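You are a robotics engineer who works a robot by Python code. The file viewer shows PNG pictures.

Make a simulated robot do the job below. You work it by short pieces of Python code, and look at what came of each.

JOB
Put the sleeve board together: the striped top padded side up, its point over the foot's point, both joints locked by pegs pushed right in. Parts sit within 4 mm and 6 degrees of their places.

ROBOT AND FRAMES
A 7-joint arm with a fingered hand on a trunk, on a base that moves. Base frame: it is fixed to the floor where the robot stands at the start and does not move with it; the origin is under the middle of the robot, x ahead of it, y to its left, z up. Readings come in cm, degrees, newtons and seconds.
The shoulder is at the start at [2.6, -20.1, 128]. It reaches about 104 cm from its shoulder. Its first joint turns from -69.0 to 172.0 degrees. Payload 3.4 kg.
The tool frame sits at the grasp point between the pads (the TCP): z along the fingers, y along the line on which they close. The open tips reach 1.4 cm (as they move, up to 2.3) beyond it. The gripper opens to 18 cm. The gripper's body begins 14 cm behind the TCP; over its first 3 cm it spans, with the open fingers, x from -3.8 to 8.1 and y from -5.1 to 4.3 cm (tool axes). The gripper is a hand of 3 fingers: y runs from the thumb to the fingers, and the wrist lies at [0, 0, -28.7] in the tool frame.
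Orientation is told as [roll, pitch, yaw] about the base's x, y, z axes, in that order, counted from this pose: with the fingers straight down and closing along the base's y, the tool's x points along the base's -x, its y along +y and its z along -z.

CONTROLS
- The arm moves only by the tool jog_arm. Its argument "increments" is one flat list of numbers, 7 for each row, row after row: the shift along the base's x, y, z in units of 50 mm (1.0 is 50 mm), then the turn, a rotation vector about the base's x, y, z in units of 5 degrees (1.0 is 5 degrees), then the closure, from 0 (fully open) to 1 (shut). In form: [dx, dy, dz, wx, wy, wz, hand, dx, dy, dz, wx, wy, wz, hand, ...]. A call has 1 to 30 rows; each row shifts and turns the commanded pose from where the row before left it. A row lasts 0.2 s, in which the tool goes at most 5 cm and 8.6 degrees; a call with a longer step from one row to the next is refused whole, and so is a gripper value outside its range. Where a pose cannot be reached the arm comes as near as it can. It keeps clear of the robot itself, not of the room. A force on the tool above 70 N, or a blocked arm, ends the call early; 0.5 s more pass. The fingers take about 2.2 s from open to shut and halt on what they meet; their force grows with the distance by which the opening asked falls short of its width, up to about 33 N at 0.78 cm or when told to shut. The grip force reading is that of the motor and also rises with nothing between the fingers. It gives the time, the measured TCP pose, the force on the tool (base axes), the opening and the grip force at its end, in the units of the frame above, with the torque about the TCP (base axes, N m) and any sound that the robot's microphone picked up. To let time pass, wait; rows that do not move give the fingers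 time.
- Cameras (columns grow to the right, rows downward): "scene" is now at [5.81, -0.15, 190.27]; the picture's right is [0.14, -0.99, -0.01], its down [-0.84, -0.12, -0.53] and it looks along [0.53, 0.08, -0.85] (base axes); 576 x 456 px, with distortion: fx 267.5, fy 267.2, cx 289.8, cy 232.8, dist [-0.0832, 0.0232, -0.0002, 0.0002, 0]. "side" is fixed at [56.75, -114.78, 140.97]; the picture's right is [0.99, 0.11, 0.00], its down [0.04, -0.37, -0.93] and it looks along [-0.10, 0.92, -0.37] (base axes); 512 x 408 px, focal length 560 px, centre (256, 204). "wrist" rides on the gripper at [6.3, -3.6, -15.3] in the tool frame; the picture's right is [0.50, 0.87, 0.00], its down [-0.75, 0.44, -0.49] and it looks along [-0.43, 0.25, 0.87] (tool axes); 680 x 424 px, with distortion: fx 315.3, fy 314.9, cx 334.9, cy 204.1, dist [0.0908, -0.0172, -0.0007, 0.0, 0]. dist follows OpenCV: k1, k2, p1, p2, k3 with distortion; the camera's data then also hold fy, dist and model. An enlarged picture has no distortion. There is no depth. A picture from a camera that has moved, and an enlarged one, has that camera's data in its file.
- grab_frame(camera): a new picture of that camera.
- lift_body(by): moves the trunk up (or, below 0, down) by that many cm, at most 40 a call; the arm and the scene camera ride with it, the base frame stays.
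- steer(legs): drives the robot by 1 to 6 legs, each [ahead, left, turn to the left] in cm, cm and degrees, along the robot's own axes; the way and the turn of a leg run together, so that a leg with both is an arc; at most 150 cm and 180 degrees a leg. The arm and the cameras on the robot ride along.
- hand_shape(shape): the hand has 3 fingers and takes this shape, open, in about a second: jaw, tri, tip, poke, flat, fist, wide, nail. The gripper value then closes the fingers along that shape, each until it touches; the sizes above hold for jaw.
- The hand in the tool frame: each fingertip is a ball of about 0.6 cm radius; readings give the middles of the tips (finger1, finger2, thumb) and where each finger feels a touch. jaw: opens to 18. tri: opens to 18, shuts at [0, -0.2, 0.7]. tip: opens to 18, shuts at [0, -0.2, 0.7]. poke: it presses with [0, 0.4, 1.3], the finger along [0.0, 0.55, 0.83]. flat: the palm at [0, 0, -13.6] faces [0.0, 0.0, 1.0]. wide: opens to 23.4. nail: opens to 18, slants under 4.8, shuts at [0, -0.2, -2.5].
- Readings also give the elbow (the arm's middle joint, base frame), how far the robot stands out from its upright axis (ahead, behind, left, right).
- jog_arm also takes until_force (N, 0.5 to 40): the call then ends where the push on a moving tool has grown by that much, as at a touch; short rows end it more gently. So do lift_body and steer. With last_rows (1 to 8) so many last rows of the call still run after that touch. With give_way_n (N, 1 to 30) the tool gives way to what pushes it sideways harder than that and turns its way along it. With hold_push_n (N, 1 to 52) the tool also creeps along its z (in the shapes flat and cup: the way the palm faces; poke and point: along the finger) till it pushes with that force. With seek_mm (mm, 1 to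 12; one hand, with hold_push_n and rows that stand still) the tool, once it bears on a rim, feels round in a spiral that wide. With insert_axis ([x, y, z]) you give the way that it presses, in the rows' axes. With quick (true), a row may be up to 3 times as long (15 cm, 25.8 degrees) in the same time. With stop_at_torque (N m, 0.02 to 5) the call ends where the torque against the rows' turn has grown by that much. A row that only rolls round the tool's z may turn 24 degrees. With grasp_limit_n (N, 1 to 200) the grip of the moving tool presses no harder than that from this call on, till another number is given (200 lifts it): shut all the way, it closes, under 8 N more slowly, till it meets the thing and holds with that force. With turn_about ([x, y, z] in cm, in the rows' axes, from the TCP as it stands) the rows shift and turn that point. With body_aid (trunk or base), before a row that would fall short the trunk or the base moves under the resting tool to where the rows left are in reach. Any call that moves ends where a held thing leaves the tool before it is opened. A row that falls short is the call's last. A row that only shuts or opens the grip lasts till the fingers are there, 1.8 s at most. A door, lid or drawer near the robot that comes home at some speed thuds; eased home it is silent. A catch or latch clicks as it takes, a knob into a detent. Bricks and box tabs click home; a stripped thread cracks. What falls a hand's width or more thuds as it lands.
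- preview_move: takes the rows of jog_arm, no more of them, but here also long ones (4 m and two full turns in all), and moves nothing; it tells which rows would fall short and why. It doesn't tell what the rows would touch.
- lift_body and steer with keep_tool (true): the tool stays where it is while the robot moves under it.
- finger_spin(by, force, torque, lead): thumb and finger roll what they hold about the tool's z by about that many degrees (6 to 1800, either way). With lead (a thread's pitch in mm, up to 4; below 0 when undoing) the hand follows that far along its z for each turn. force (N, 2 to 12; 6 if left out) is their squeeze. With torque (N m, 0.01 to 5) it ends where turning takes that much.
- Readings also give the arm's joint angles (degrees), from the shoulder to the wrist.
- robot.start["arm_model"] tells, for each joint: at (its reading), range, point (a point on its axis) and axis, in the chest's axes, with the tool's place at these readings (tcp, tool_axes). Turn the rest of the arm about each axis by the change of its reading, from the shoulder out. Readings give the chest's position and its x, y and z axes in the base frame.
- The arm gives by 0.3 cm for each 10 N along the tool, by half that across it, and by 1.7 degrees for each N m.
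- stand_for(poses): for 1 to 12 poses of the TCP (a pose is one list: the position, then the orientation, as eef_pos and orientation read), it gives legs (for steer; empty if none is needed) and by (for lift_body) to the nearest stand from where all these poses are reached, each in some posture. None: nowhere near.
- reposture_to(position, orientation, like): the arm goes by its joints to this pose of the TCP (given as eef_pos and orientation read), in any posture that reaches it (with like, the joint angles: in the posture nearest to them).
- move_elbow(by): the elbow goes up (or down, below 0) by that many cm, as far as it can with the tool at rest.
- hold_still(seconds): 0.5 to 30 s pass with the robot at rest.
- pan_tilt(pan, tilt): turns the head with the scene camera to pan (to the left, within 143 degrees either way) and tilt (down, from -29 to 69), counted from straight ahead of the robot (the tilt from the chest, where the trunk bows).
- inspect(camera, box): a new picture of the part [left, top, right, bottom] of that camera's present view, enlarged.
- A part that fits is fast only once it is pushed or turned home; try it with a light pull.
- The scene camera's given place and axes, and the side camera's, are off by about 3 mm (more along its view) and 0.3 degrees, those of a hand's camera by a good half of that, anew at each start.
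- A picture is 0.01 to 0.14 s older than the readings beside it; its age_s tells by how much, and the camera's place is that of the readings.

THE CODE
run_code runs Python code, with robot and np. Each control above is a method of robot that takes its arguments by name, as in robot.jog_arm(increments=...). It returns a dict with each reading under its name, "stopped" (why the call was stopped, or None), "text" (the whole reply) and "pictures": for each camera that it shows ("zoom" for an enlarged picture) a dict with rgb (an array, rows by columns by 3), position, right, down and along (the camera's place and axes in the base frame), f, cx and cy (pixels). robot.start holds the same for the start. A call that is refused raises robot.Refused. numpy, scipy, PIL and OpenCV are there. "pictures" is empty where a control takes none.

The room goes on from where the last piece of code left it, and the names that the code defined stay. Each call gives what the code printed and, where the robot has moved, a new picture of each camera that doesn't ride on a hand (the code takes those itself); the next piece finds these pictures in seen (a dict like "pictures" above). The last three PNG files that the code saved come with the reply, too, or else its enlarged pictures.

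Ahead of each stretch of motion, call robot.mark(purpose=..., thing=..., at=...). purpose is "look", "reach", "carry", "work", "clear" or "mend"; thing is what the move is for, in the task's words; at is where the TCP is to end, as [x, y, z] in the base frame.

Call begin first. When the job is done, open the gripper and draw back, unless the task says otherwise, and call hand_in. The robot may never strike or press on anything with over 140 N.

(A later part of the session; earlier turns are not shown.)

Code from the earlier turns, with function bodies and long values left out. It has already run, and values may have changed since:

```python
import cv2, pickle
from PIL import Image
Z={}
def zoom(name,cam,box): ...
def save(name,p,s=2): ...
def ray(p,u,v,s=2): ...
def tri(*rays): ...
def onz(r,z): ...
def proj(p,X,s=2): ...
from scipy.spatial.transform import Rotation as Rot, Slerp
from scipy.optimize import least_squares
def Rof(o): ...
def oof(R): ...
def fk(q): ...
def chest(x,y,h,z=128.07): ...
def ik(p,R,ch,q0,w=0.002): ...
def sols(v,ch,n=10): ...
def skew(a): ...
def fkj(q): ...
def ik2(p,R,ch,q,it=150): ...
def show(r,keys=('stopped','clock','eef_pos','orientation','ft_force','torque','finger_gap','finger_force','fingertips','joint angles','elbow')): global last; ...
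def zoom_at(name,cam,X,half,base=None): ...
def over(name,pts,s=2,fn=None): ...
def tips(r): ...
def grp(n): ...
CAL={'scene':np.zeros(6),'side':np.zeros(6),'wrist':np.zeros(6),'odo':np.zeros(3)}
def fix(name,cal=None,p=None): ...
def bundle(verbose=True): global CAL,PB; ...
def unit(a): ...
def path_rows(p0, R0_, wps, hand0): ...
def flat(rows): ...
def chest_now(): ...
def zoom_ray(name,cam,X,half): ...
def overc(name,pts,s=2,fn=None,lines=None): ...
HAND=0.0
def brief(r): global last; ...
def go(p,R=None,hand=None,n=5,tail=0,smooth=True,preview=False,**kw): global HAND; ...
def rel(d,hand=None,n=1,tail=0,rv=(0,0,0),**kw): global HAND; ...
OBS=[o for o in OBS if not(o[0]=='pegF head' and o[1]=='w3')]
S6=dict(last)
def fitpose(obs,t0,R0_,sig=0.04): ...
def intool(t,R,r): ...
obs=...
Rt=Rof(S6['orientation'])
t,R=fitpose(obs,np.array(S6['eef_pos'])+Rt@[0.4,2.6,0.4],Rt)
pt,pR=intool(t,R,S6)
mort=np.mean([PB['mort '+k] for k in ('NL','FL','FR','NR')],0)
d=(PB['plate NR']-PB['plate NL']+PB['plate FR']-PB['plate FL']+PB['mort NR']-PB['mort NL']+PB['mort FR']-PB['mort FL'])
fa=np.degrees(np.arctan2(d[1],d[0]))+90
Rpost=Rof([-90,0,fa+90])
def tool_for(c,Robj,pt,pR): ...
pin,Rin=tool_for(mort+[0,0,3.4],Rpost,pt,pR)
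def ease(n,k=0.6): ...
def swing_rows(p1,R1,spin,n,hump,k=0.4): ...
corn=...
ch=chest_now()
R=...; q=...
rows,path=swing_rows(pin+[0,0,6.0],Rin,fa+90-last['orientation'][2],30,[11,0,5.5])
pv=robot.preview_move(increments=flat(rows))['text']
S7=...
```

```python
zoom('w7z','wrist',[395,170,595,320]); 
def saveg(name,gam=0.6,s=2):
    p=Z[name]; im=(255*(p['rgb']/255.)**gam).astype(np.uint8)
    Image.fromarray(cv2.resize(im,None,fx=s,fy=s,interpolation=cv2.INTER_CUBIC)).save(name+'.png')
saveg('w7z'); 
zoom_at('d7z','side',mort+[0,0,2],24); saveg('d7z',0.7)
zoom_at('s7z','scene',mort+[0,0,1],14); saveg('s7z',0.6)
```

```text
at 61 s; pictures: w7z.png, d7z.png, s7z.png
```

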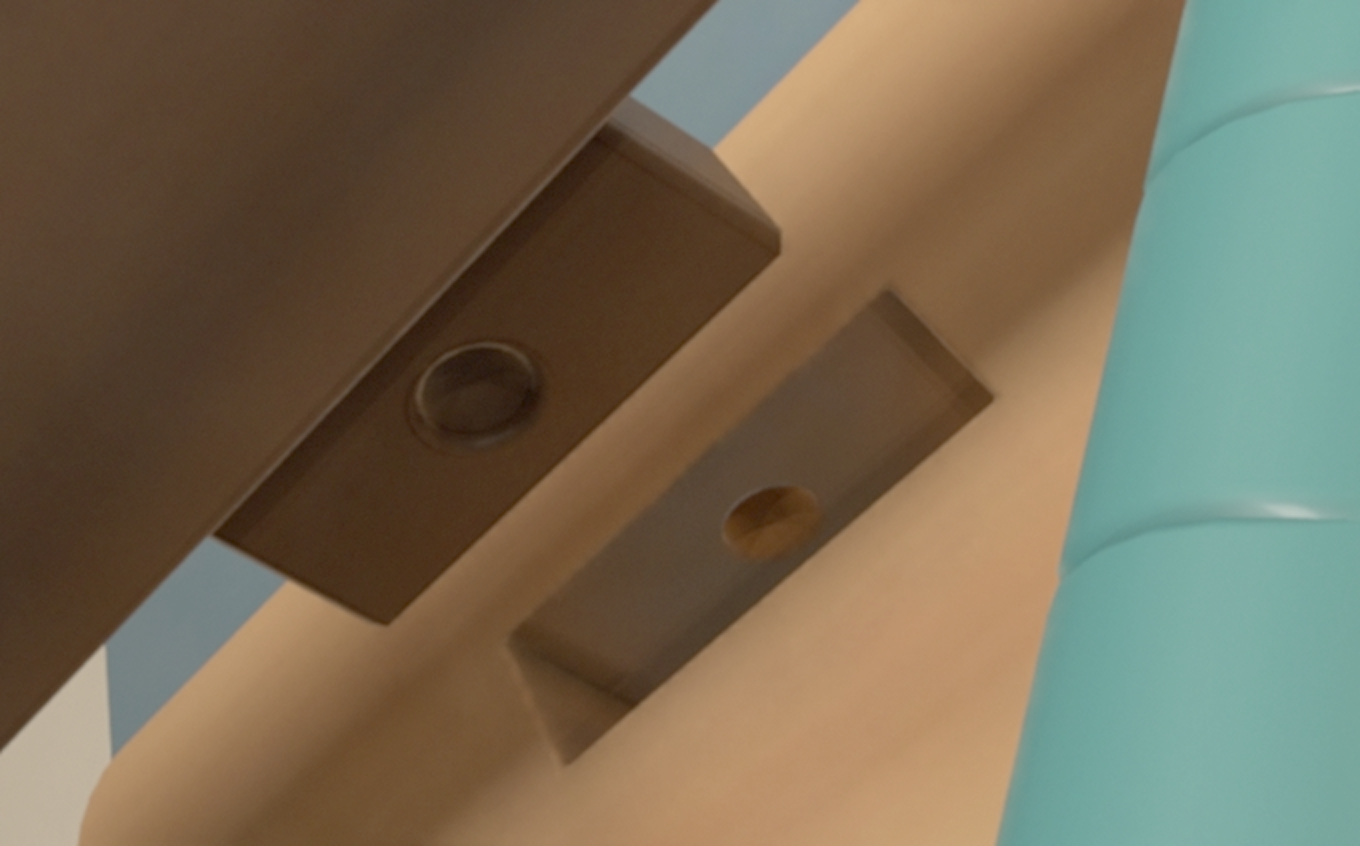

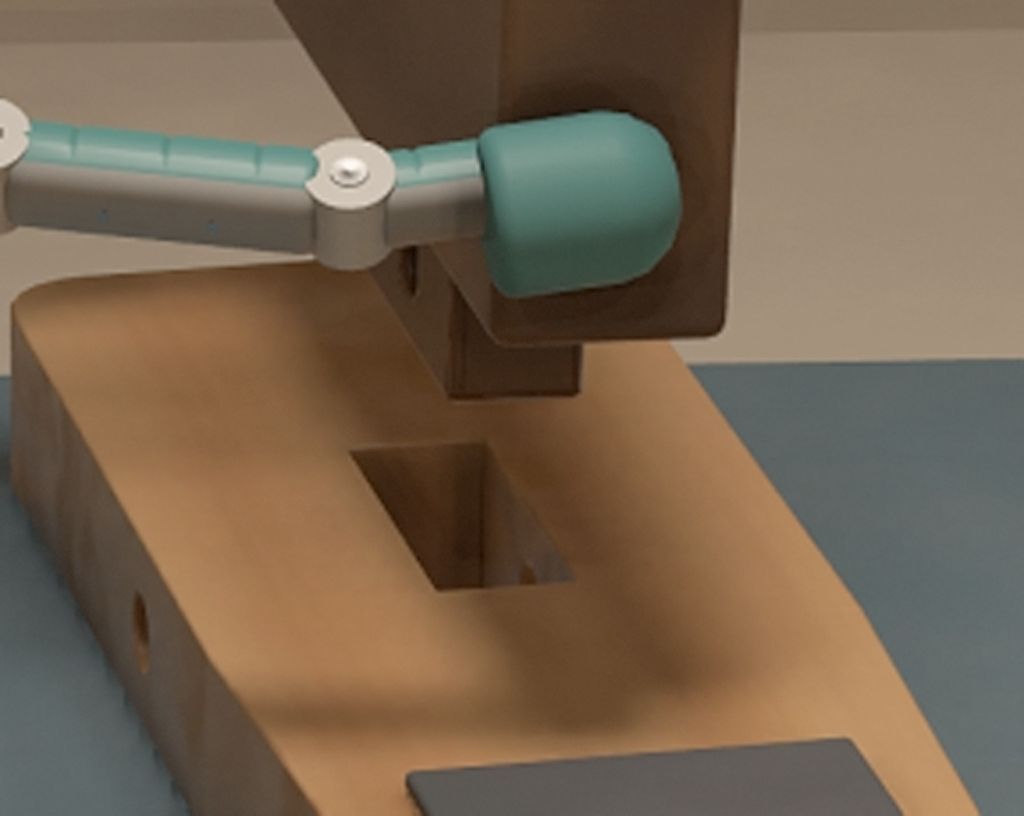

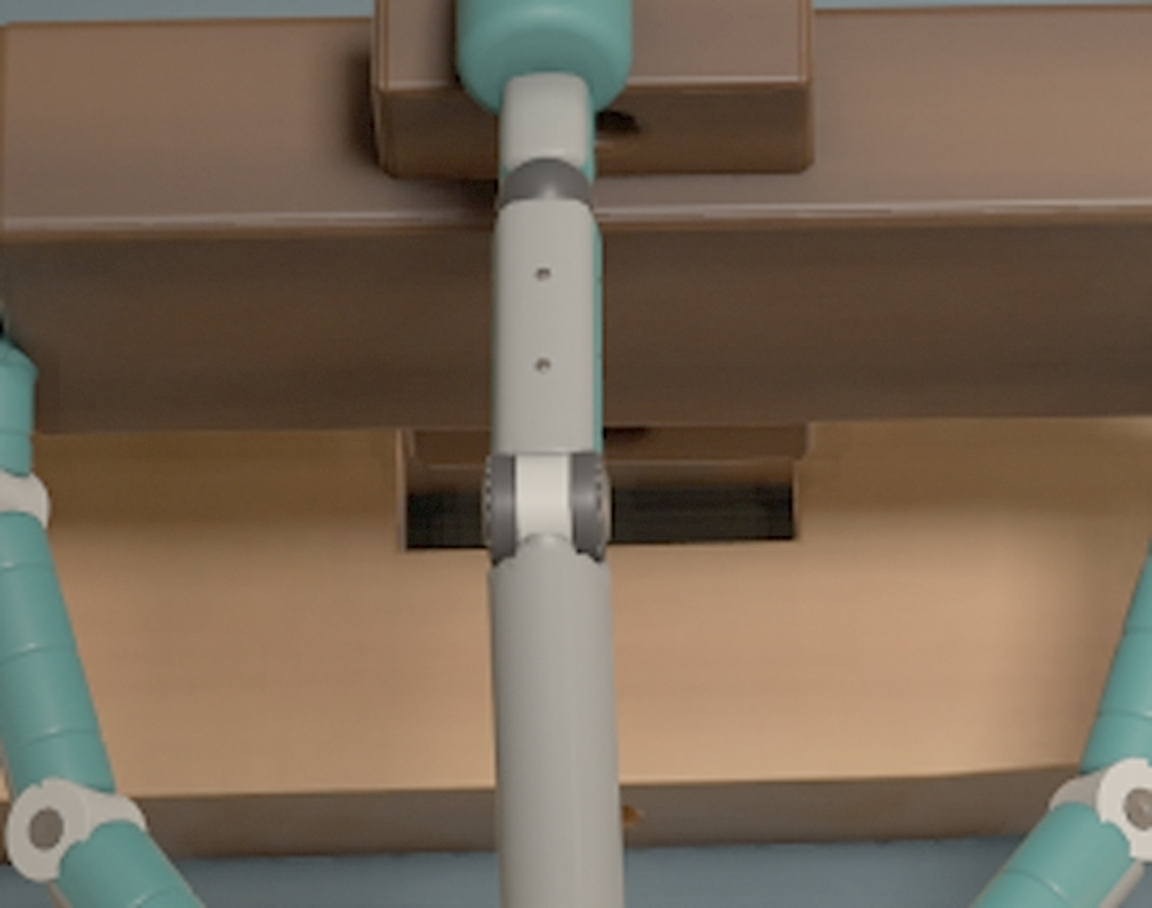

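```python
import re
def stop_of(n): return re.match(r'[a-z]\d*',n).group(0)
def fix(name,cal=None,p=None):
    cal=cal or CAL; p=dict(p if p is not None else Z[name]); e=cal[grp(name)]
    M=np.array([p['right'],p['down'],p['along']]).T
    U,_,Vt=np.linalg.svd(M); M=U@Vt
    pos=np.array(p['position'])+M@e[:3]; M=M@Rot.from_rotvec(np.radians(e[3:])).as_matrix()
    if name.startswith('s_') or name.startswith('w0'):
        o=cal['odo']; Rz=Rot.from_euler('z',o[2],degrees=True).as_matrix(); pos=Rz@pos+[o[0],o[1],0]; M=Rz@M
    k=stop_of(name)
    if k in cal: 
        pos=pos+cal[k][:3]; M=Rot.from_rotvec(np.radians(cal[k][3:])).as_matrix()@M
    p['position']=pos; p['right'],p['down'],p['along']=M.T
    return p
LEVEL=[['mort NL','mort FL','mort FR','mort NR'],['plate NL','plate FL','plate FR','plate NR'],['hole near','hole far','hole near2'],['pegN head','pegF head','pegN tip','pegF tip'],['foot hole','in hole']]
def bundle(verbose=True):
    global CAL,PB
    names=sorted({o[0] for o in OBS}); views=sorted({o[1] for o in OBS}); stops=sorted({stop_of(v) for v in views if v[0]=='w' or (v[0]=='s' and v[1]!='_')})
    X0=[PB[n] if n in PB else tri(*[ray(fix(o[1]),o[2],o[3]) for o in OBS if o[0]==n])[0] for n in names]
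    sig=np.r_[[.3,.3,.5,.3,.3,.3, .3,.3,.5,.3,.3,.3, .17,.17,.25,.17,.17,.17, .2,.2,.15]+sum([[.06,.06,.06,.08,.08,.08] if k[0]=='w' else [.04,.04,.04,.04,.04,.04] for k in stops],[])]; N=len(sig)
    def un(x):
        c={'scene':x[:6],'side':x[6:12],'wrist':x[12:18],'odo':x[18:21]}; c.update(zip(stops,x[21:N].reshape(-1,6)))
        return c,dict(zip(names,x[N:].reshape(-1,3)))
    byv={v:[o for o in OBS if o[1]==v] for v in views}; order=[o for v in views for o in byv[v]]
    def f(x):
        cal,pt=un(x); res=[]
        for v in views:
            p=fix(v,cal); X=np.array([pt[o[0]] for o in byv[v]]); d=(X-p['position'])@p['along']
            res+=list(((proj(p,X)-[o[2:4] for o in byv[v]])/2/p['f']*d[:,None]/0.03).ravel())
        for g in LEVEL:
            zs=np.array([pt[k][2] for k in g if k in pt]); res+=list((zs-zs.mean())/0.02)
        return np.r_[res,x[:N]/sig]
    s=least_squares(f,np.r_[np.zeros(N),np.ravel(X0)],loss='soft_l1',max_nfev=15)
    CAL,PB=un(s.x)
    cov=np.linalg.inv(s.jac.T@s.jac); sd=np.sqrt(np.diag(cov))[N:].reshape(-1,3)
    if verbose:
        print(CAL); print('rms',np.sqrt(np.mean(s.fun**2)))
        for n,d in zip(names,sd): print('%-10s'%n,PB[n],d)
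        rr=s.fun[:2*len(OBS)].reshape(-1,2)
        print([(o[:2],np.round(r,1)) for o,r in zip(order,rr) if np.abs(r).max()>2])
OBS+=[('mort FR','w7z',887,286),('mort NR','w7z',997,397),('mort FL','w7z',505,640),('mort NL','w7z',567,767),('in hole','w7z',772,523),
('mort NL','d7z',350,451),('mort FL','d7z',486,441),('mort FR','d7z',576,580),('mort NR','d7z',438,591),('foot hole','d7z',142,633),
('mort NL','s7z',400,550),('mort NR','s7z',799,539),('plate NL','s7',1027,677),('plate FL','d7z',849,737),('plate NL','d7z',406,773),
('hole near2','w4',672,324),('top hole','w4',1142,490),('pegN head','w4',532,569),
('post7 hole lo','w7z',476,396),('post7 hole lo','d7z',408,268),('post7 hole up','w7',602,298),('post7 hole up','d7',471,140)]
bundle()
obs=[((0,5,-.9),'w7z',476,396),((0,-5,-.9),'w7',602,298),((2.92,6.28,-.9),'w7z',786,247),((-2.92,6.28,-.9),'w7z',385,628),((-2.92,-6.28,-.9),'w7',510,364),((-8.43,-3.39,-1.58),'w7',513,556),((-8.43,3.39,-1.58),'w7',703,645),
((2.92,6.28,-.9),'d7z',449,401),((2.92,6.28,.9),'d7z',581,396),((8.43,3.39,1.58),'d7z',726,336),((8.43,3.39,-1.58),'d7z',496,347),((8.43,-3.39,1.58),'d7',637,291),((8.43,-3.39,-1.58),'d7',511,295),((-8.43,-3.39,-1.58),'d7',383,116),((2.92,-6.28,.9),'d7',568,125),((2.92,-6.28,-.9),'d7',497,128),
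((-8.43,-3.39,1.58),'s7',212,283),((8.43,-3.39,1.58),'s7',964,268),((-8.43,-3.39,-1.58),'s7',206,414),((8.43,-3.39,-1.58),'s7',972,399),((-2.92,-6.28,.9),'s7',450,246),((2.92,-6.28,.9),'s7',721,240),((2.92,6.28,-.9),'s7z',805,458),((-2.92,6.28,-.9),'s7z',413,467)]
Rt=Rof(S7['orientation'])
t,R=fitpose(obs,np.array(S7['eef_pos'])+Rt@pt,Rt@pR)
pt,pR=intool(t,R,S7); print('in tool',pt,np.degrees(Rot.from_matrix(pR).as_rotvec()))
mort=np.mean([PB['mort '+k] for k in ('NL','FL','FR','NR')],0)
d=(PB['plate NR']-PB['plate NL']+PB['plate FR']-PB['plate FL']+PB['mort NR']-PB['mort NL']+PB['mort FR']-PB['mort FL']); fa=np.degrees(np.arctan2(d[1],d[0]))+90; print(mort,fa)
print('post',t,oof(R),'tenon end',t+R@[0,6.3,0]-mort)
Rpost=Rof([-90,0,fa+90]); pin,Rin=tool_for(mort+[0,0,3.4],Rpost,pt,pR); print(pin,oof(Rin))
```

```text
{'scene': array([-0.04,  0.03,  0.15,  0.01, -0.03,  0.16]), 'side': array([ 0.04,  0.09, -0.05, -0.06,  0.19,  0.11]), 'wrist': array([-0.01,  0.15, -0.02, -0.09,  0.04, -0.05]), 'odo': array([ 0.03,  0.  , -0.06]), 's1': array([ 0.01,  0.01, -0.02,  0.05,  0.01, -0.04]), 's7': array([ 0.  ,  0.01,  0.  ,  0.02, -0.  ,  0.01]), 'w1': array([ 0.01, -0.02,  0.04,  0.02, -0.02,  0.06]), 'w2': array([ 0.  , -0.05,  0.01, -0.02, -0.01, -0.03]), 'w3': array([ 0.03, -0.11,  0.05, -0.04, -0.02, -0.02]), 'w4': array([ 0.01,  0.02, -0.02,  0.02, -0.01, -0.01]), 'w7': array([ 0.03, -0.06, -0.04, -0.04, -0.01, -0.02])}
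rms 0.8634798649656498
foot hole  [38.8  47.84 77.26] [0.11 0.1  0.13]
hole far   [54.19  7.41 79.16] [0.09 0.06 0.12]
hole near  [44.47  4.91 79.15] [0.08 0.06 0.11]
hole near2 [44.26 -0.73 79.13] [0.08 0.07 0.12]
in hole    [44.39 49.64 77.26] [0.11 0.1  0.13]
mort FL    [43.46 52.52 78.73] [0.12 0.11 0.13]
mort FR    [45.29 46.69 78.77] [0.11 0.09 0.13]
mort NL    [41.47 51.88 78.73] [0.11 0.11 0.13]
mort NR    [43.32 46.05 78.77] [0.11 0.09 0.13]
pegF head  [55.1  -9.47 78.  ] [0.09 0.07 0.12]
pegF tip   [ 56.41 -18.41  78.01] [0.09 0.08 0.12]
pegN head  [ 47.87 -12.07  78.  ] [0.08 0.07 0.12]
pegN tip   [ 49.21 -20.98  78.01] [0.09 0.08 0.12]
plate FL   [49.58 40.16 79.08] [0.11 0.08 0.12]
plate FR   [53.83 26.82 79.08] [0.1  0.07 0.12]
plate NL   [43.56 38.24 79.07] [0.1  0.08 0.12]
plate NR   [47.81 24.91 79.09] [0.09 0.07 0.12]
post7 hole lo [42.7  49.07 82.73] [0.23 0.24 0.24]
post7 hole up [42.97 48.95 93.09] [0.14 0.33 0.18]
top hole   [60.53  5.81 78.16] [0.1  0.06 0.12]
[(('post7 hole lo', 'd7z'), array([ 3.5, -2.4])), (('top hole', 'd_top'), array([-0.1,  2.1])), (('post7 hole up', 'w7'), array([0.1, 5. ])), (('mort FL', 'w7z'), array([ 1.1, -2.1])), (('post7 hole lo', 'w7z'), array([0.5, 7.4]))]
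res(mm) [-0.  -0.1  1.2  0.9 -0.2  0.2 -0.2  0.1  0.8 -0.   0.9  0.2 -0.6 -0.2  0.2  0.  -1.2  0.1 -0.8 -0.1  0.4 -0.6 -0.1  0.1  1.6 -0.1  0.  -0.8 -0.2
 -0.2  1.  -0.6  1.   0.5 -0.4  0.6  1.2 -0.2 -0.5 -0.2  1.1  0.5 -0.2  0.7  0.1 -0.   0.3 -0.2]
in tool [0.41 2.95 0.81] [-2.44  0.48  1.77]
[43.38 49.28 78.75] 17.625937429090953
post [43.7  49.1  87.99] [-87.86  -0.26 107.49] tenon end [ 0.08 -0.23  2.95]
[42.34 49.47 85.05] [-92.44   1.78 108.07]
at 61 s; pictures: none, as the robot has not moved
```

```python
OBS=[o for o in OBS if not o[0].startswith('post7')]
bundle(False)
t,R=fitpose(obs,np.array(S7['eef_pos'])+Rt@pt,Rt@pR); pt,pR=intool(t,R,S7)
mort=np.mean([PB['mort '+k] for k in ('NL','FL','FR','NR')],0)
print(mort,t,oof(R),'tenon end',t+R@[0,6.3,0]-mort, CAL['wrist'])
pin,Rin=tool_for(mort+[0,0,3.4],Rpost,pt,pR); print(pin,oof(Rin))
go(pin+[0,0,3.4],Rin,n=4)
w=robot.grab_frame(camera='wrist')['pictures']['wrist']; Z['w8']=w; S8=dict(last)
def box_lines(t,R,c,h):
    c=np.array(c,float);L=[]
    for ax in range(3):
        o=[i for i in range(3) if i!=ax]
        for s1 in(-1,1):
            for s2 in(-1,1):
                a=np.zeros(3);a[o[0]]=s1*h[o[0]];a[o[1]]=s2*h[o[1]];b=a.copy();a[ax]=-h[ax];b[ax]=h[ax]
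                L.append((t+R@(c+a),t+R@(c+b)))
    return L
zoom('w8z','wrist',[375,160,575,310]); saveg('w8z')
zoom_at('d8z','side',mort+[0,0,2],24); saveg('d8z',0.7)
zoom_at('s8z','scene',mort+[0,0,1],14); saveg('s8z',0.6)
```

```text
res(mm) [-0.   0.   1.   0.9 -0.2  0.2 -0.2  0.2  0.5  0.   0.7  0.4 -0.7  0.   0.4  0.  -1.1  0.1 -0.7 -0.1  0.4 -0.6 -0.1  0.1  1.6 -0.1  0.2 -0.7 -0.2
 -0.2  1.  -0.6  1.1  0.4 -0.3  0.6  1.3 -0.4 -0.4 -0.2  1.2  0.4 -0.1  0.6  0.2 -0.1  0.4 -0.3]
[43.34 49.33 78.77] [43.67 49.13 88.01] [-87.87  -0.28 107.44] tenon end [ 0.1  -0.24  2.95] [-0.04  0.16 -0.   -0.09  0.12 -0.01]
[42.32 49.48 85.05] [-92.43   1.8  108.12]
clock: 61.9 | eef_pos: [42.38, 49.55, 88.3] | orientation: [-92.6, 1.8, 108.5] | ft_force: [0.7, -0.2, -2.3] | torque: [0.08, 0.02, -0.05] | finger_gap: 11.23 | finger_force: 33.3 | fingertips: [[9.29, 3.52, 0.3], [-8.45, 2.92, 0.79], [0.07, -4.23, 0.95]] | touch: [[8.89, 3.7, -1.31], [-8.12, 3.17, -0.74], [0.03, -3.78, 0.97]] | joint angles: [44.5, 15.6, -119.3, 94.9, -55.4, -96.6, -65.6] | elbow: [27.03, 9.22, 99.6] | joints allow a turn about the tool's z of: [240.0, -120.0]
at 62 s; pictures: scene, side, w8z.png, d8z.png, s8z.png
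```

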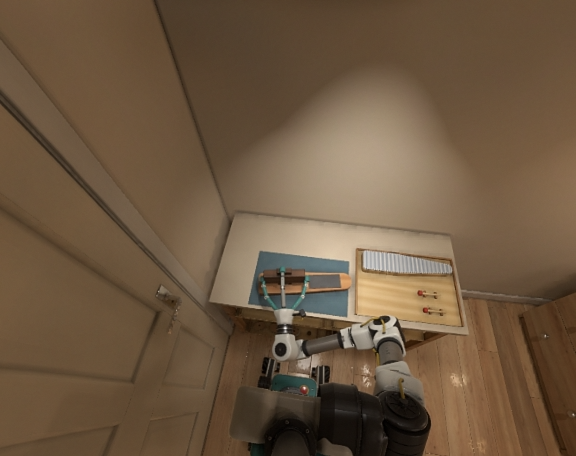

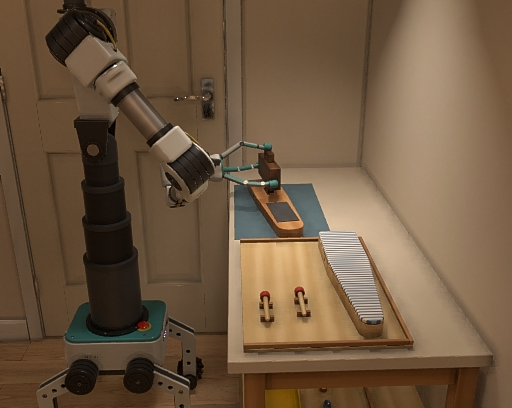

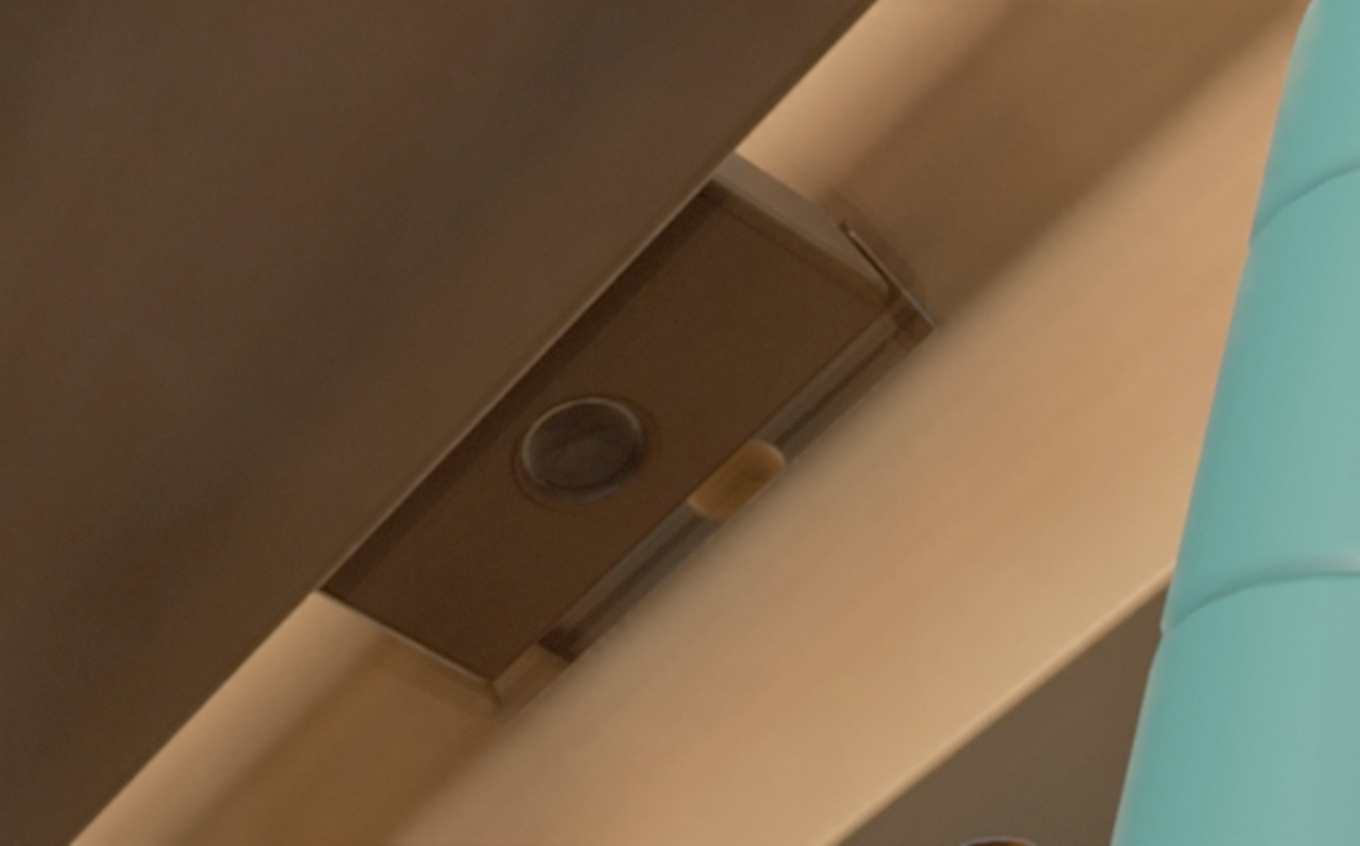

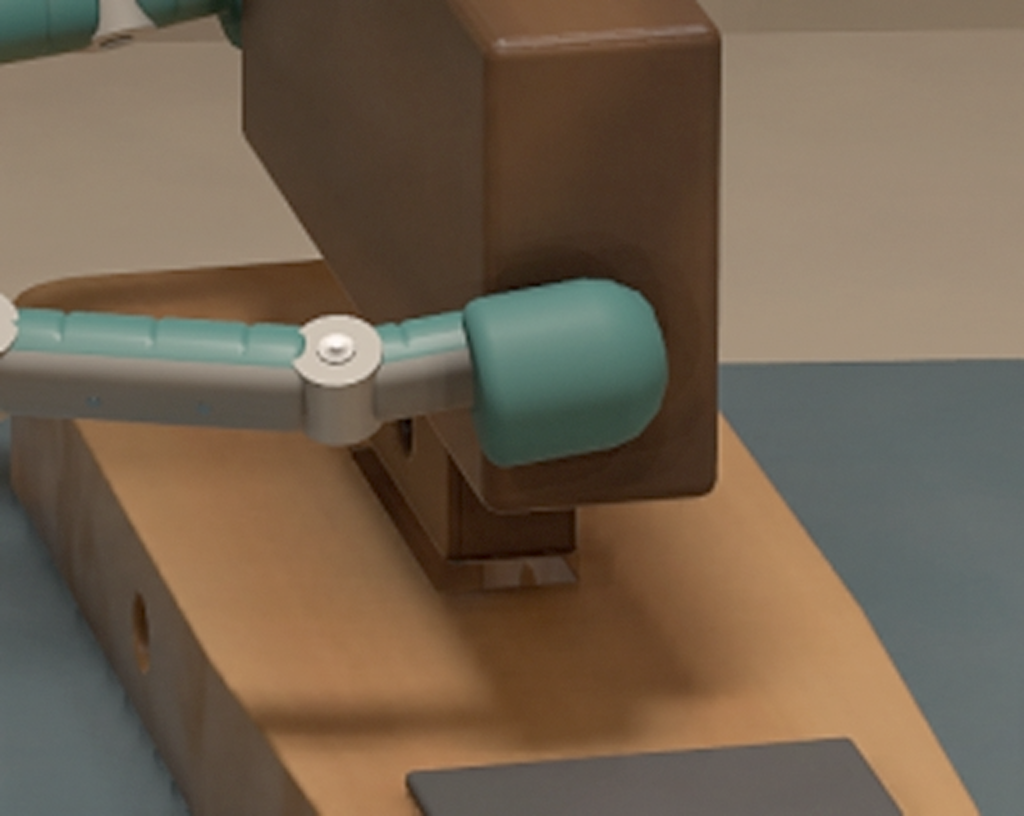

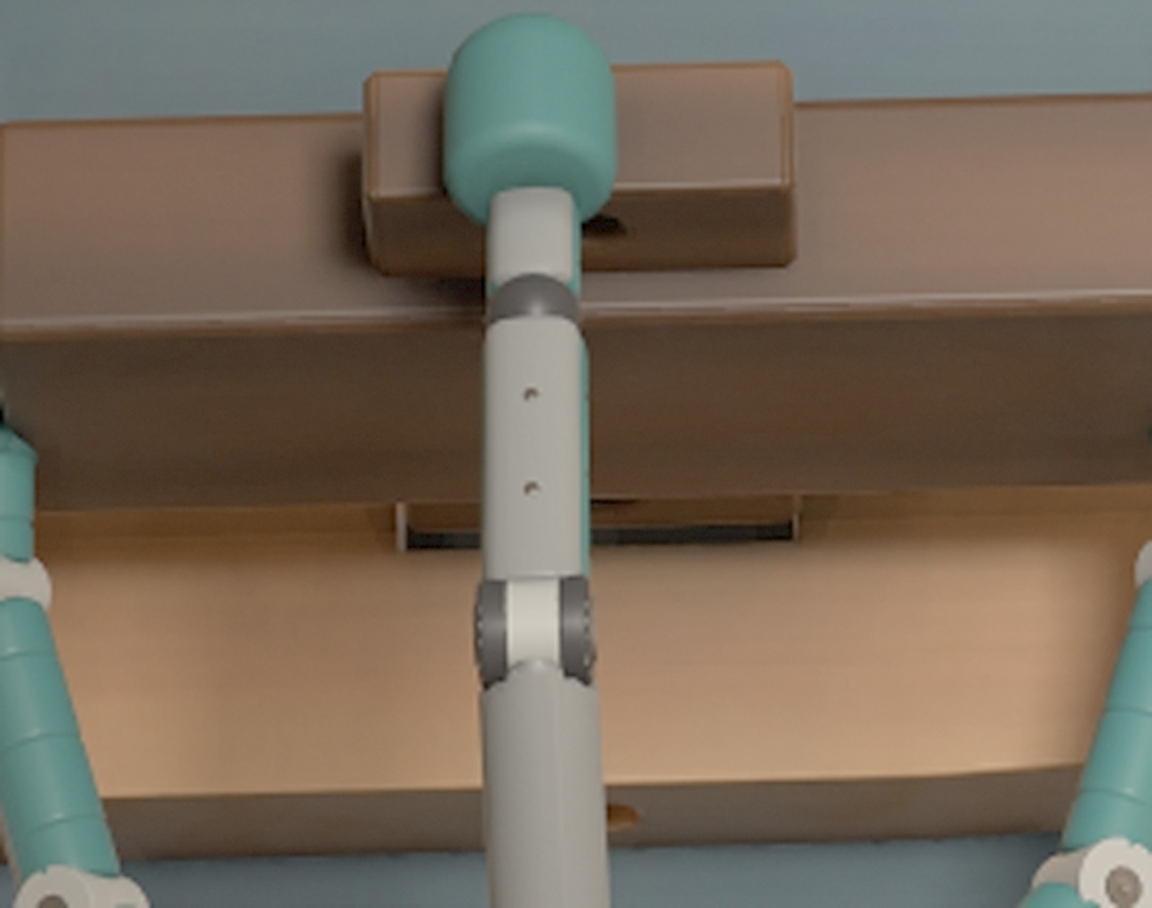

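```python
robot.mark(purpose='carry',thing='post into the foot',at=list(pin))
rel([-0.06,-0.02,-0.7],n=2,until_force=6)
if not last['stopped']:
    rel([0,0,-2.9],n=7,tail=2,until_force=7)
zoom_at('d9z','side',mort+[0,0,2],24); saveg('d9z',0.7)
zoom('w9z','wrist',[330,100,600,320]); saveg('w9z')
```

```text
clock: 62.8 | eef_pos: [42.22, 49.47, 87.71] | orientation: [-92.5, 1.8, 108.5] | ft_force: [1.0, 0.1, -2.5] | torque: [0.04, 0.0, 0.03] | finger_gap: 11.22 | finger_force: 33.1 | fingertips: [[9.29, 3.52, 0.3], [-8.33, 2.84, 0.77], [0.07, -4.23, 0.95]] | touch: [[8.89, 3.73, -1.38], [-8.08, 2.99, -0.69], [-0.07, -3.66, 0.99]] | joint angles: [44.0, 15.4, -119.5, 93.8, -55.7, -96.5, -64.8] | elbow: [27.27, 9.38, 99.18] | joints allow a turn about the tool's z of: [240.0, -120.0]
clock: 65.2 | eef_pos: [42.35, 49.53, 85.14] | orientation: [-92.4, 1.9, 108.4] | ft_force: [-1.1, -0.3, 1.3] | mean force: [-0.53, -1.22, 3.02] | torque: [-0.12, 0.03, -0.05] | finger_gap: 11.44 | finger_force: 33.1 | fingertips: [[9.19, 3.41, 0.31], [-8.41, 2.67, 0.69], [-0.03, -4.33, 1.05]] | touch: [[8.77, 3.55, -1.24], [-8.27, 2.82, -0.75], [0.0, -3.93, 1.0]] | joint angles: [42.2, 14.6, -119.7, 89.0, -56.4, -95.2, -62.1] | elbow: [25.93, 9.62, 98.12] | joints allow a turn about the tool's z of: [240.0, -120.0] | stopped in row 9: the force on the tool changed by as much as was asked; the commanded pose now lies on the row's line, as far along as the tool got
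at 65 s; pictures: scene, side, d9z.png, w9z.png
```

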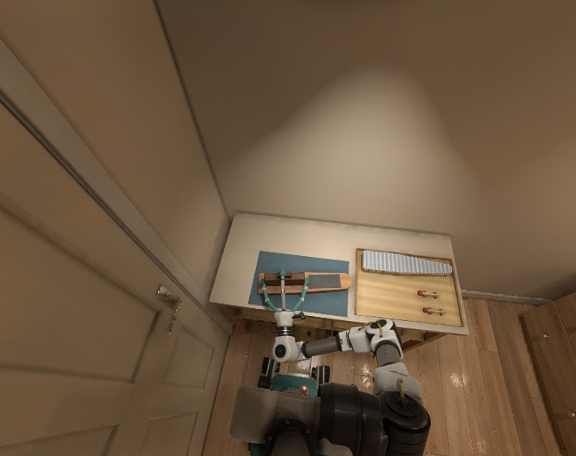

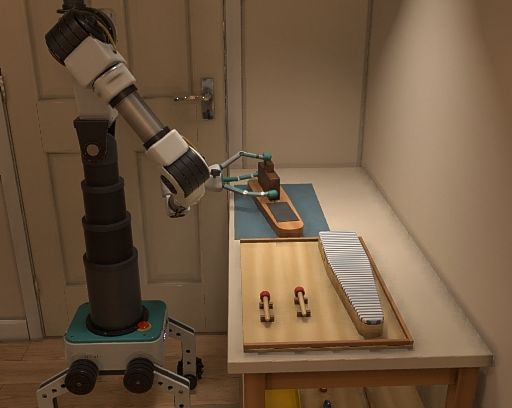

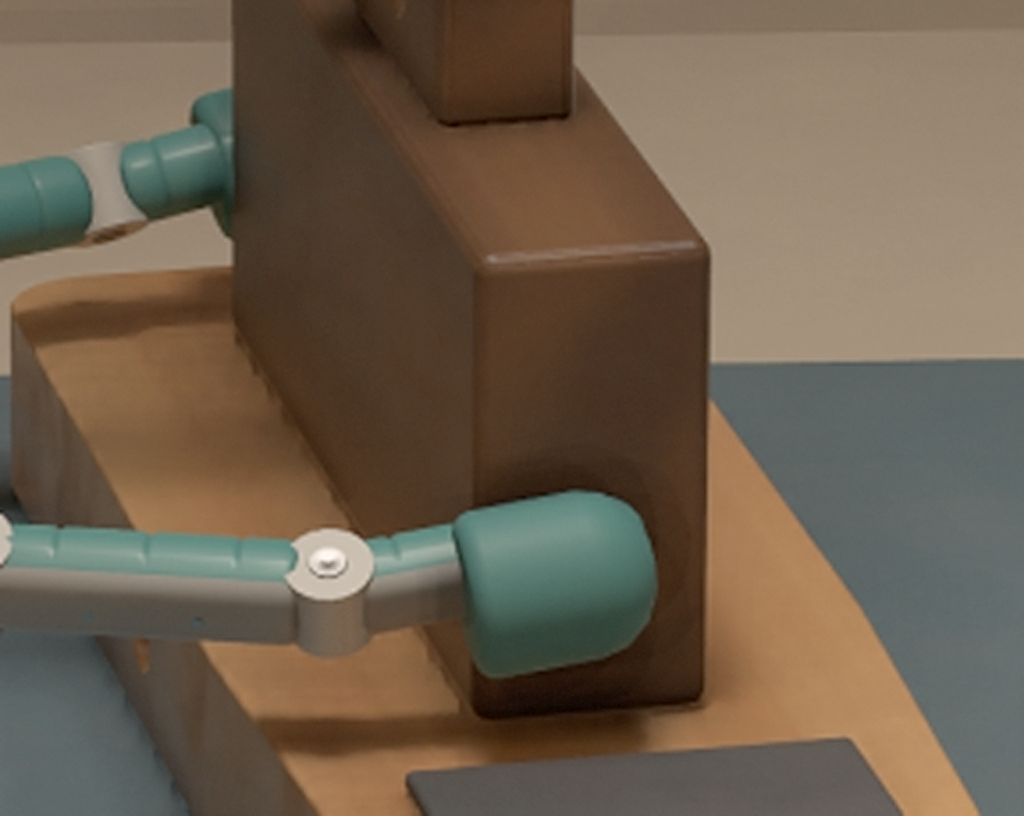

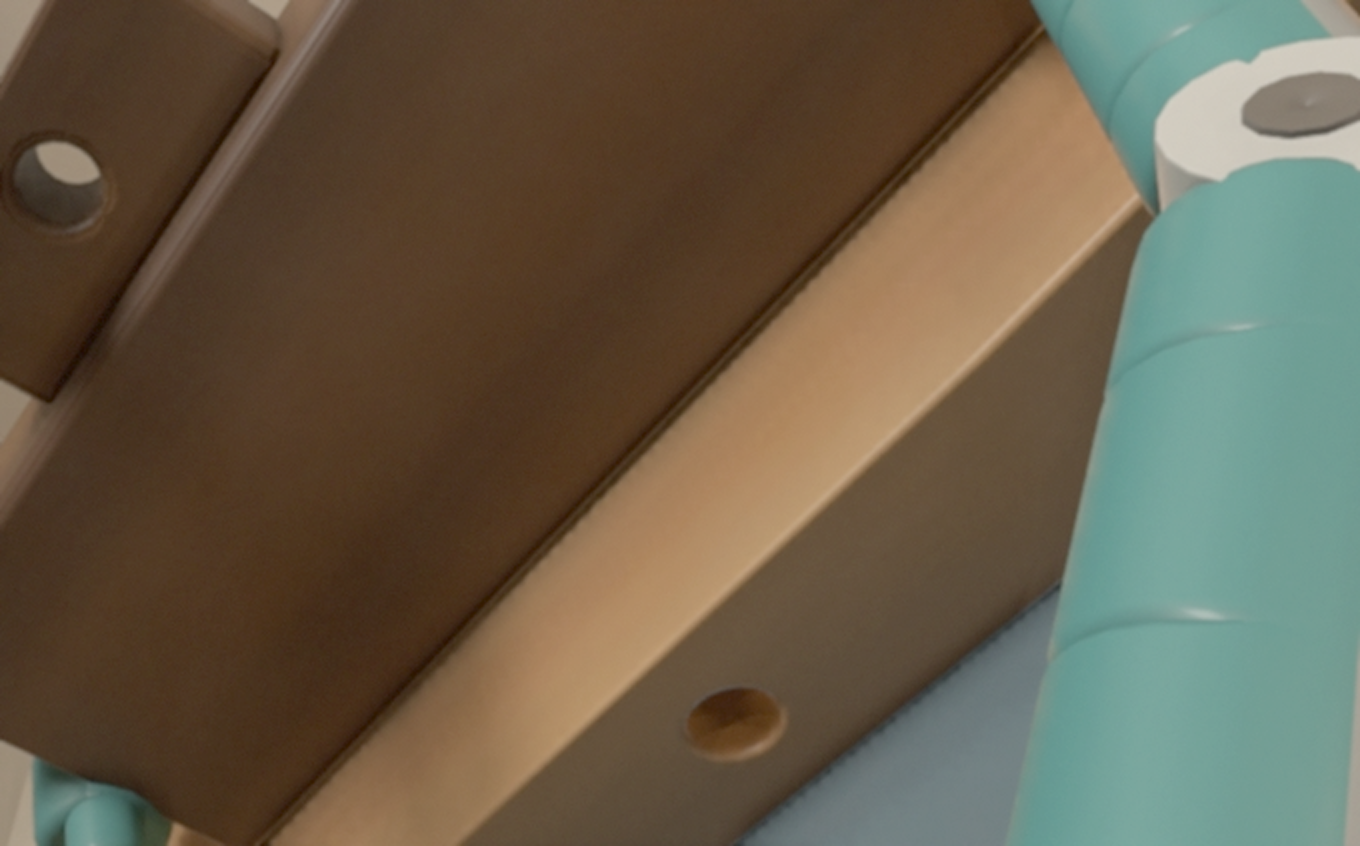

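```python
robot.mark(purpose='clear',thing='post of the sleeve board',at=list(np.array(last['eef_pos'])-3.5*unit(fa)+[0,0,5]))
def R_(d,h,rv=(0,0,0)): return list(np.array(d,float)/5)+list(np.array(rv,float)/5)+[h]
rows=[R_([0,0,0],0.5),R_([0,0,0],0.42),R_([0,0,0],0.34),R_([0,0,0.2],0.26),R_([0,0,0.4],0.18),R_([0,0,0.45],0.11),R_([0,0,0.45],0.05),R_([0,0,0.2],0.05),R_([0,0,0.1],0.05)]
brief(robot.jog_arm(increments=flat(rows))); HAND=0.05
zoom_at('d10','side',mort+[0,0,6],40); save('d10',Z['d10'])
zoom_at('s10','scene',mort+[0,0,5],32); save('s10',Z['s10'])
```

```text
clock: 72.7 | eef_pos: [42.33, 49.49, 87.04] | orientation: [-92.5, 1.7, 108.4] | ft_force: [-0.2, -0.2, 0.3] | torque: [-0.01, 0.01, 0.01] | finger_gap: 22.28 | finger_force: 0.1 | fingertips: [[10.17, 5.96, -0.78], [-10.11, 5.94, -0.8], [-0.01, -11.85, -0.78]] | joint angles: [43.0, 15.4, -118.9, 92.2, -56.3, -95.6, -64.2] | elbow: [26.81, 9.58, 99.14] | joints allow a turn about the tool's z of: [240.0, -120.0]
at 73 s; pictures: scene, side, d10.png, s10.png
```

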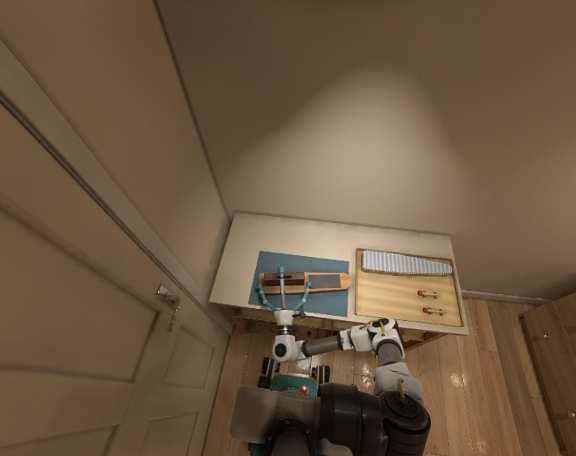

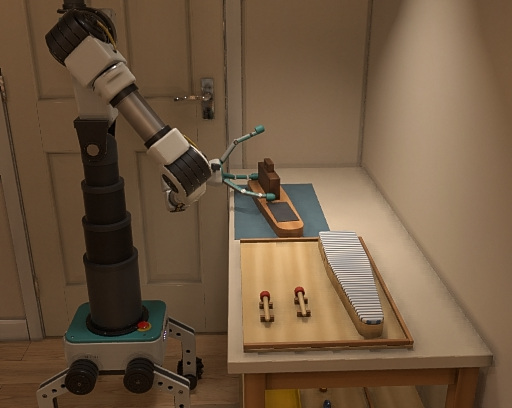

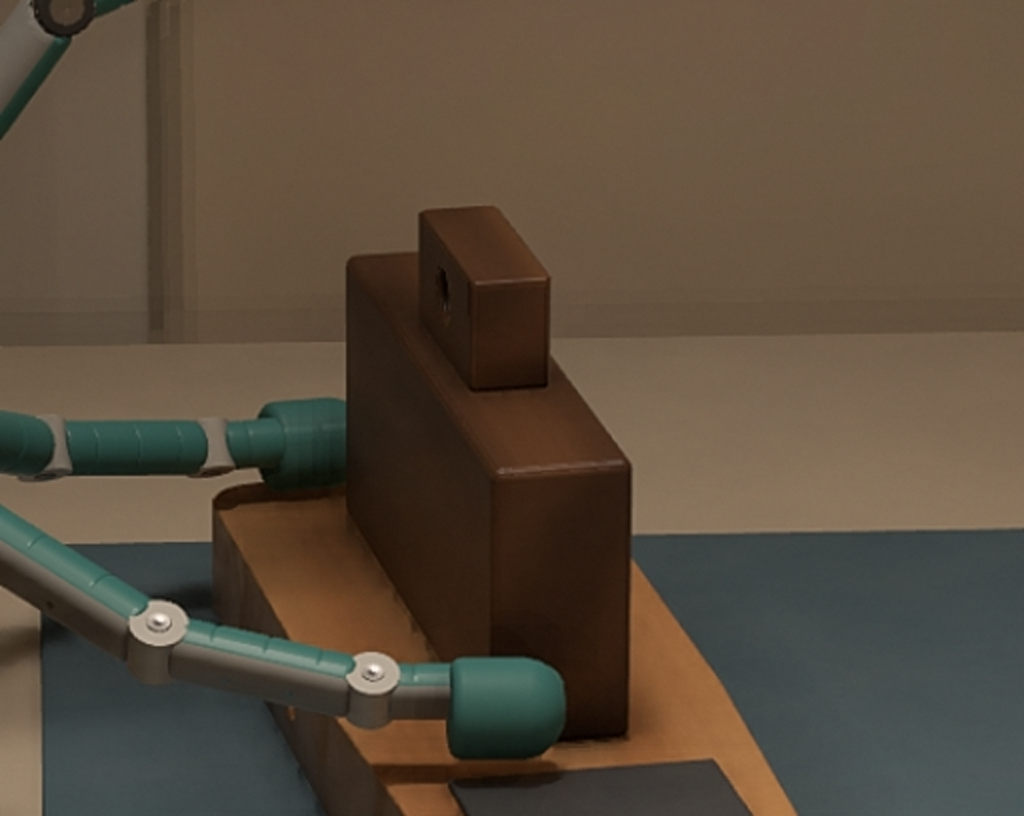

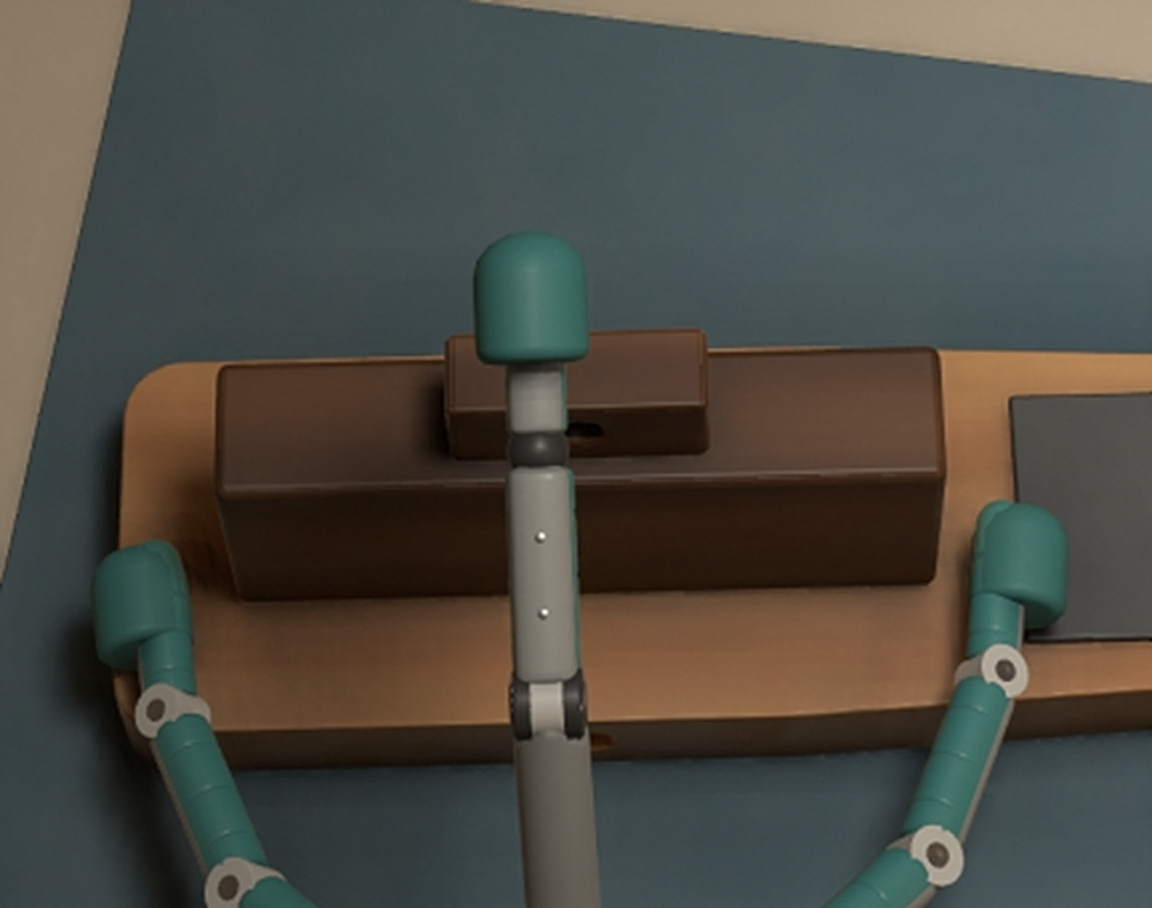

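```python
OBS+=[('foot hole','w9z',736,724)]
def tipsfor(c):
    r=0.65+11.75*(1-c); z=np.interp(r,[0.65,4,6,9.6,11.5,12.4],[0.7,1.0,1.1,0.7,-0.45,-0.9])
    return np.array([[.866*r,.5*r,z],[-.866*r,.5*r,z],[0,-r,z]])
def spline_rows(P,Rf,Hf,n,k=0.5):
    # P: Bezier control points after the present place; Rf(s), Hf(s)
    from math import comb
    C=np.array([last['eef_pos']]+[list(p) for p in P],float); m=len(C)-1; s=ease(n,k)
    pp=C[0];RR=Rof(last['orientation']);rows=[];path=[]
    for i in range(1,n+1):
        p=sum(comb(m,j)*s[i]**j*(1-s[i])**(m-j)*C[j] for j in range(m+1)); R=Rf(s[i]); h=float(Hf(s[i]))
        rows.append(list((p-pp)/5)+list(np.degrees(Rot.from_matrix(R@RR.T).as_rotvec())/5)+[h]); pp,RR=p,R; path.append((p,R,h))
    print('max step',round(max(np.linalg.norm(r[:3])*5 for r in rows),2),round(max(np.linalg.norm(r[3:6])*5 for r in rows),2))
    return rows,path
def RzM(a): return Rot.from_euler('z',a,degrees=True).as_matrix()
def spin_tilt(R1,spin,s0=0,s1=1):
    Ra=Rof(last['orientation']); 
    # spin about the tool's own axis, tilt about a fixed one
    Rs=Ra@RzM(-spin); tv=Rot.from_matrix(R1@Rs.T).as_rotvec()
    def f(s):
        u=np.clip((s-s0)/(s1-s0),0,1)
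        return Rot.from_rotvec(tv*u).as_matrix()@Ra@RzM(-spin*u)
    return f
def boxdist(X,c,R,h):
    q=np.abs((X-c)@R)-h; return np.linalg.norm(np.maximum(q,0),axis=-1)
pegN=PB['pegN head']; d=PB['pegN tip']-pegN; pa=np.degrees(np.arctan2(d[1],d[0])); print(pegN,pa)
Rp=Rof([0,0,pa+30]); p0=np.array(last['eef_pos'])
rows,path=spline_rows([p0-5*unit(fa)+[0,0,10],[52,20,100],[pegN[0],pegN[1],100],[pegN[0],pegN[1],83.5]],spin_tilt(Rp,pa+30-last['orientation'][2],0.04,0.97),lambda s:np.interp(s,[0,0.25,0.8,1],[0.05,0.05,0.8,0.8]),30,k=0.4)
q=np.array(last['joint angles']);ch=chest_now()
for i,(p,R,h) in enumerate(path):
    T=p+tipsfor(h)@R.T; cl=min(boxdist(T,mort+[0,0,3.4],Rpost,np.array([8.45,3.4,1.6])).min(),boxdist(T,mort+[0,0,6.8],Rpost,np.array([2.9,2.9,.9])).min())
    q,e,pts=ik2(p,R,ch,q,it=15)
    if i<10 or i%3==2: print(i,np.round(p),np.round(q),round(e,2),'wrist',np.round(pts[5]),'post clear %.1f low %.1f'%(cl,T[:,2].min()))
print(robot.preview_move(increments=flat(rows))['text'])
```

```text
[ 47.84 -12.03  78.01] -81.40497610926028
max step 3.66 7.99
0 [42. 49. 88.] [  31.   20. -103.   94.  -68.  -85.  -71.] 0.0 wrist [15. 40. 87.] post clear 1.6 low 81.6
1 [42. 49. 89.] [ 24.  22. -94.  96. -73. -78. -74.] 0.0 wrist [14. 40. 88.] post clear 1.8 low 82.7
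2 [42. 48. 90.] [ 19.  23. -86. 100. -74. -73. -75.] 0.0 wrist [14. 39. 90.] post clear 2.1 low 83.1
3 [41. 47. 91.] [ 14.  23. -81. 105. -72. -70. -76.] 0.0 wrist [14. 38. 92.] post clear 2.4 low 83.3
4 [41. 46. 92.] [ 11.  24. -77. 110. -69. -67. -77.] 0.0 wrist [14. 37. 95.] post clear 3.5 low 83.5
5 [42. 45. 92.] [  7.  25. -73. 115. -65. -66. -78.] 0.0 wrist [15. 36. 97.] post clear 4.6 low 83.7
6 [42. 43. 93.] [  5.  26. -69. 121. -60. -65. -79.] 0.0 wrist [ 15.  34. 100.] post clear 5.9 low 84.0
7 [42. 41. 94.] [  2.  27. -65. 126. -53. -65. -80.] 0.0 wrist [ 16.  32. 102.] post clear 7.0 low 84.4
8 [43. 38. 95.] [  1.  28. -61. 131. -46. -67. -80.] 0.0 wrist [ 17.  30. 105.] post clear 8.5 low 85.1
9 [43. 36. 96.] [ -0.  30. -57. 136. -39. -69. -79.] 0.0 wrist [ 18.  27. 107.] post clear 9.9 low 86.0
11 [45. 29. 97.] [ -1.  35. -45. 144. -20. -76. -75.] 1.03 wrist [ 22.  22. 111.] post clear 14.0 low 88.1
14 [46. 19. 97.] [ -4.  48. -22. 144.  13. -80. -58.] 6.94 wrist [ 29.  11. 114.] post clear 22.0 low 91.4
17 [48.  8. 97.] [-13.  66.   2. 144.  44. -75. -41.] 1.22 wrist [ 33.   3. 120.] post clear 31.1 low 93.4
20 [48. -1. 95.] [-20.  71.  16. 134.  62. -77. -34.] 0.0 wrist [ 37.  -5. 121.] post clear 39.8 low 93.2
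23 [48. -8. 92.] [-18.  80.  11. 122.  73. -76. -23.] 0.0 wrist [ 42. -10. 120.] post clear 46.1 low 90.4
26 [ 48. -11.  88.] [  9.  79. -19. 112.  75. -80. -12.] 0.0 wrist [ 46. -12. 116.] post clear 49.1 low 86.6
29 [ 48. -12.  84.] [ 22.  77. -35. 106.  74. -80.  -7.] 0.0 wrist [ 48. -12. 112.] post clear 49.9 low 82.6
would fall short: row 12, 13, 14, 15, 16, 17, 18, 19, 20, 21 (row 12: joint 4 at its end (1 is at the shoulder); short by 0.8 cm and 2.0 degrees; another posture of the arm reaches the last pose; with body_aid the robot looks for a place from which the rows are in reach)
fingertips at the last pose, as now bent (base frame): [[46.1, -0.4, 84.1], [58.8, -16.3, 84.1], [38.6, -19.4, 84.1]]
at 73 s; pictures: scene, side
```

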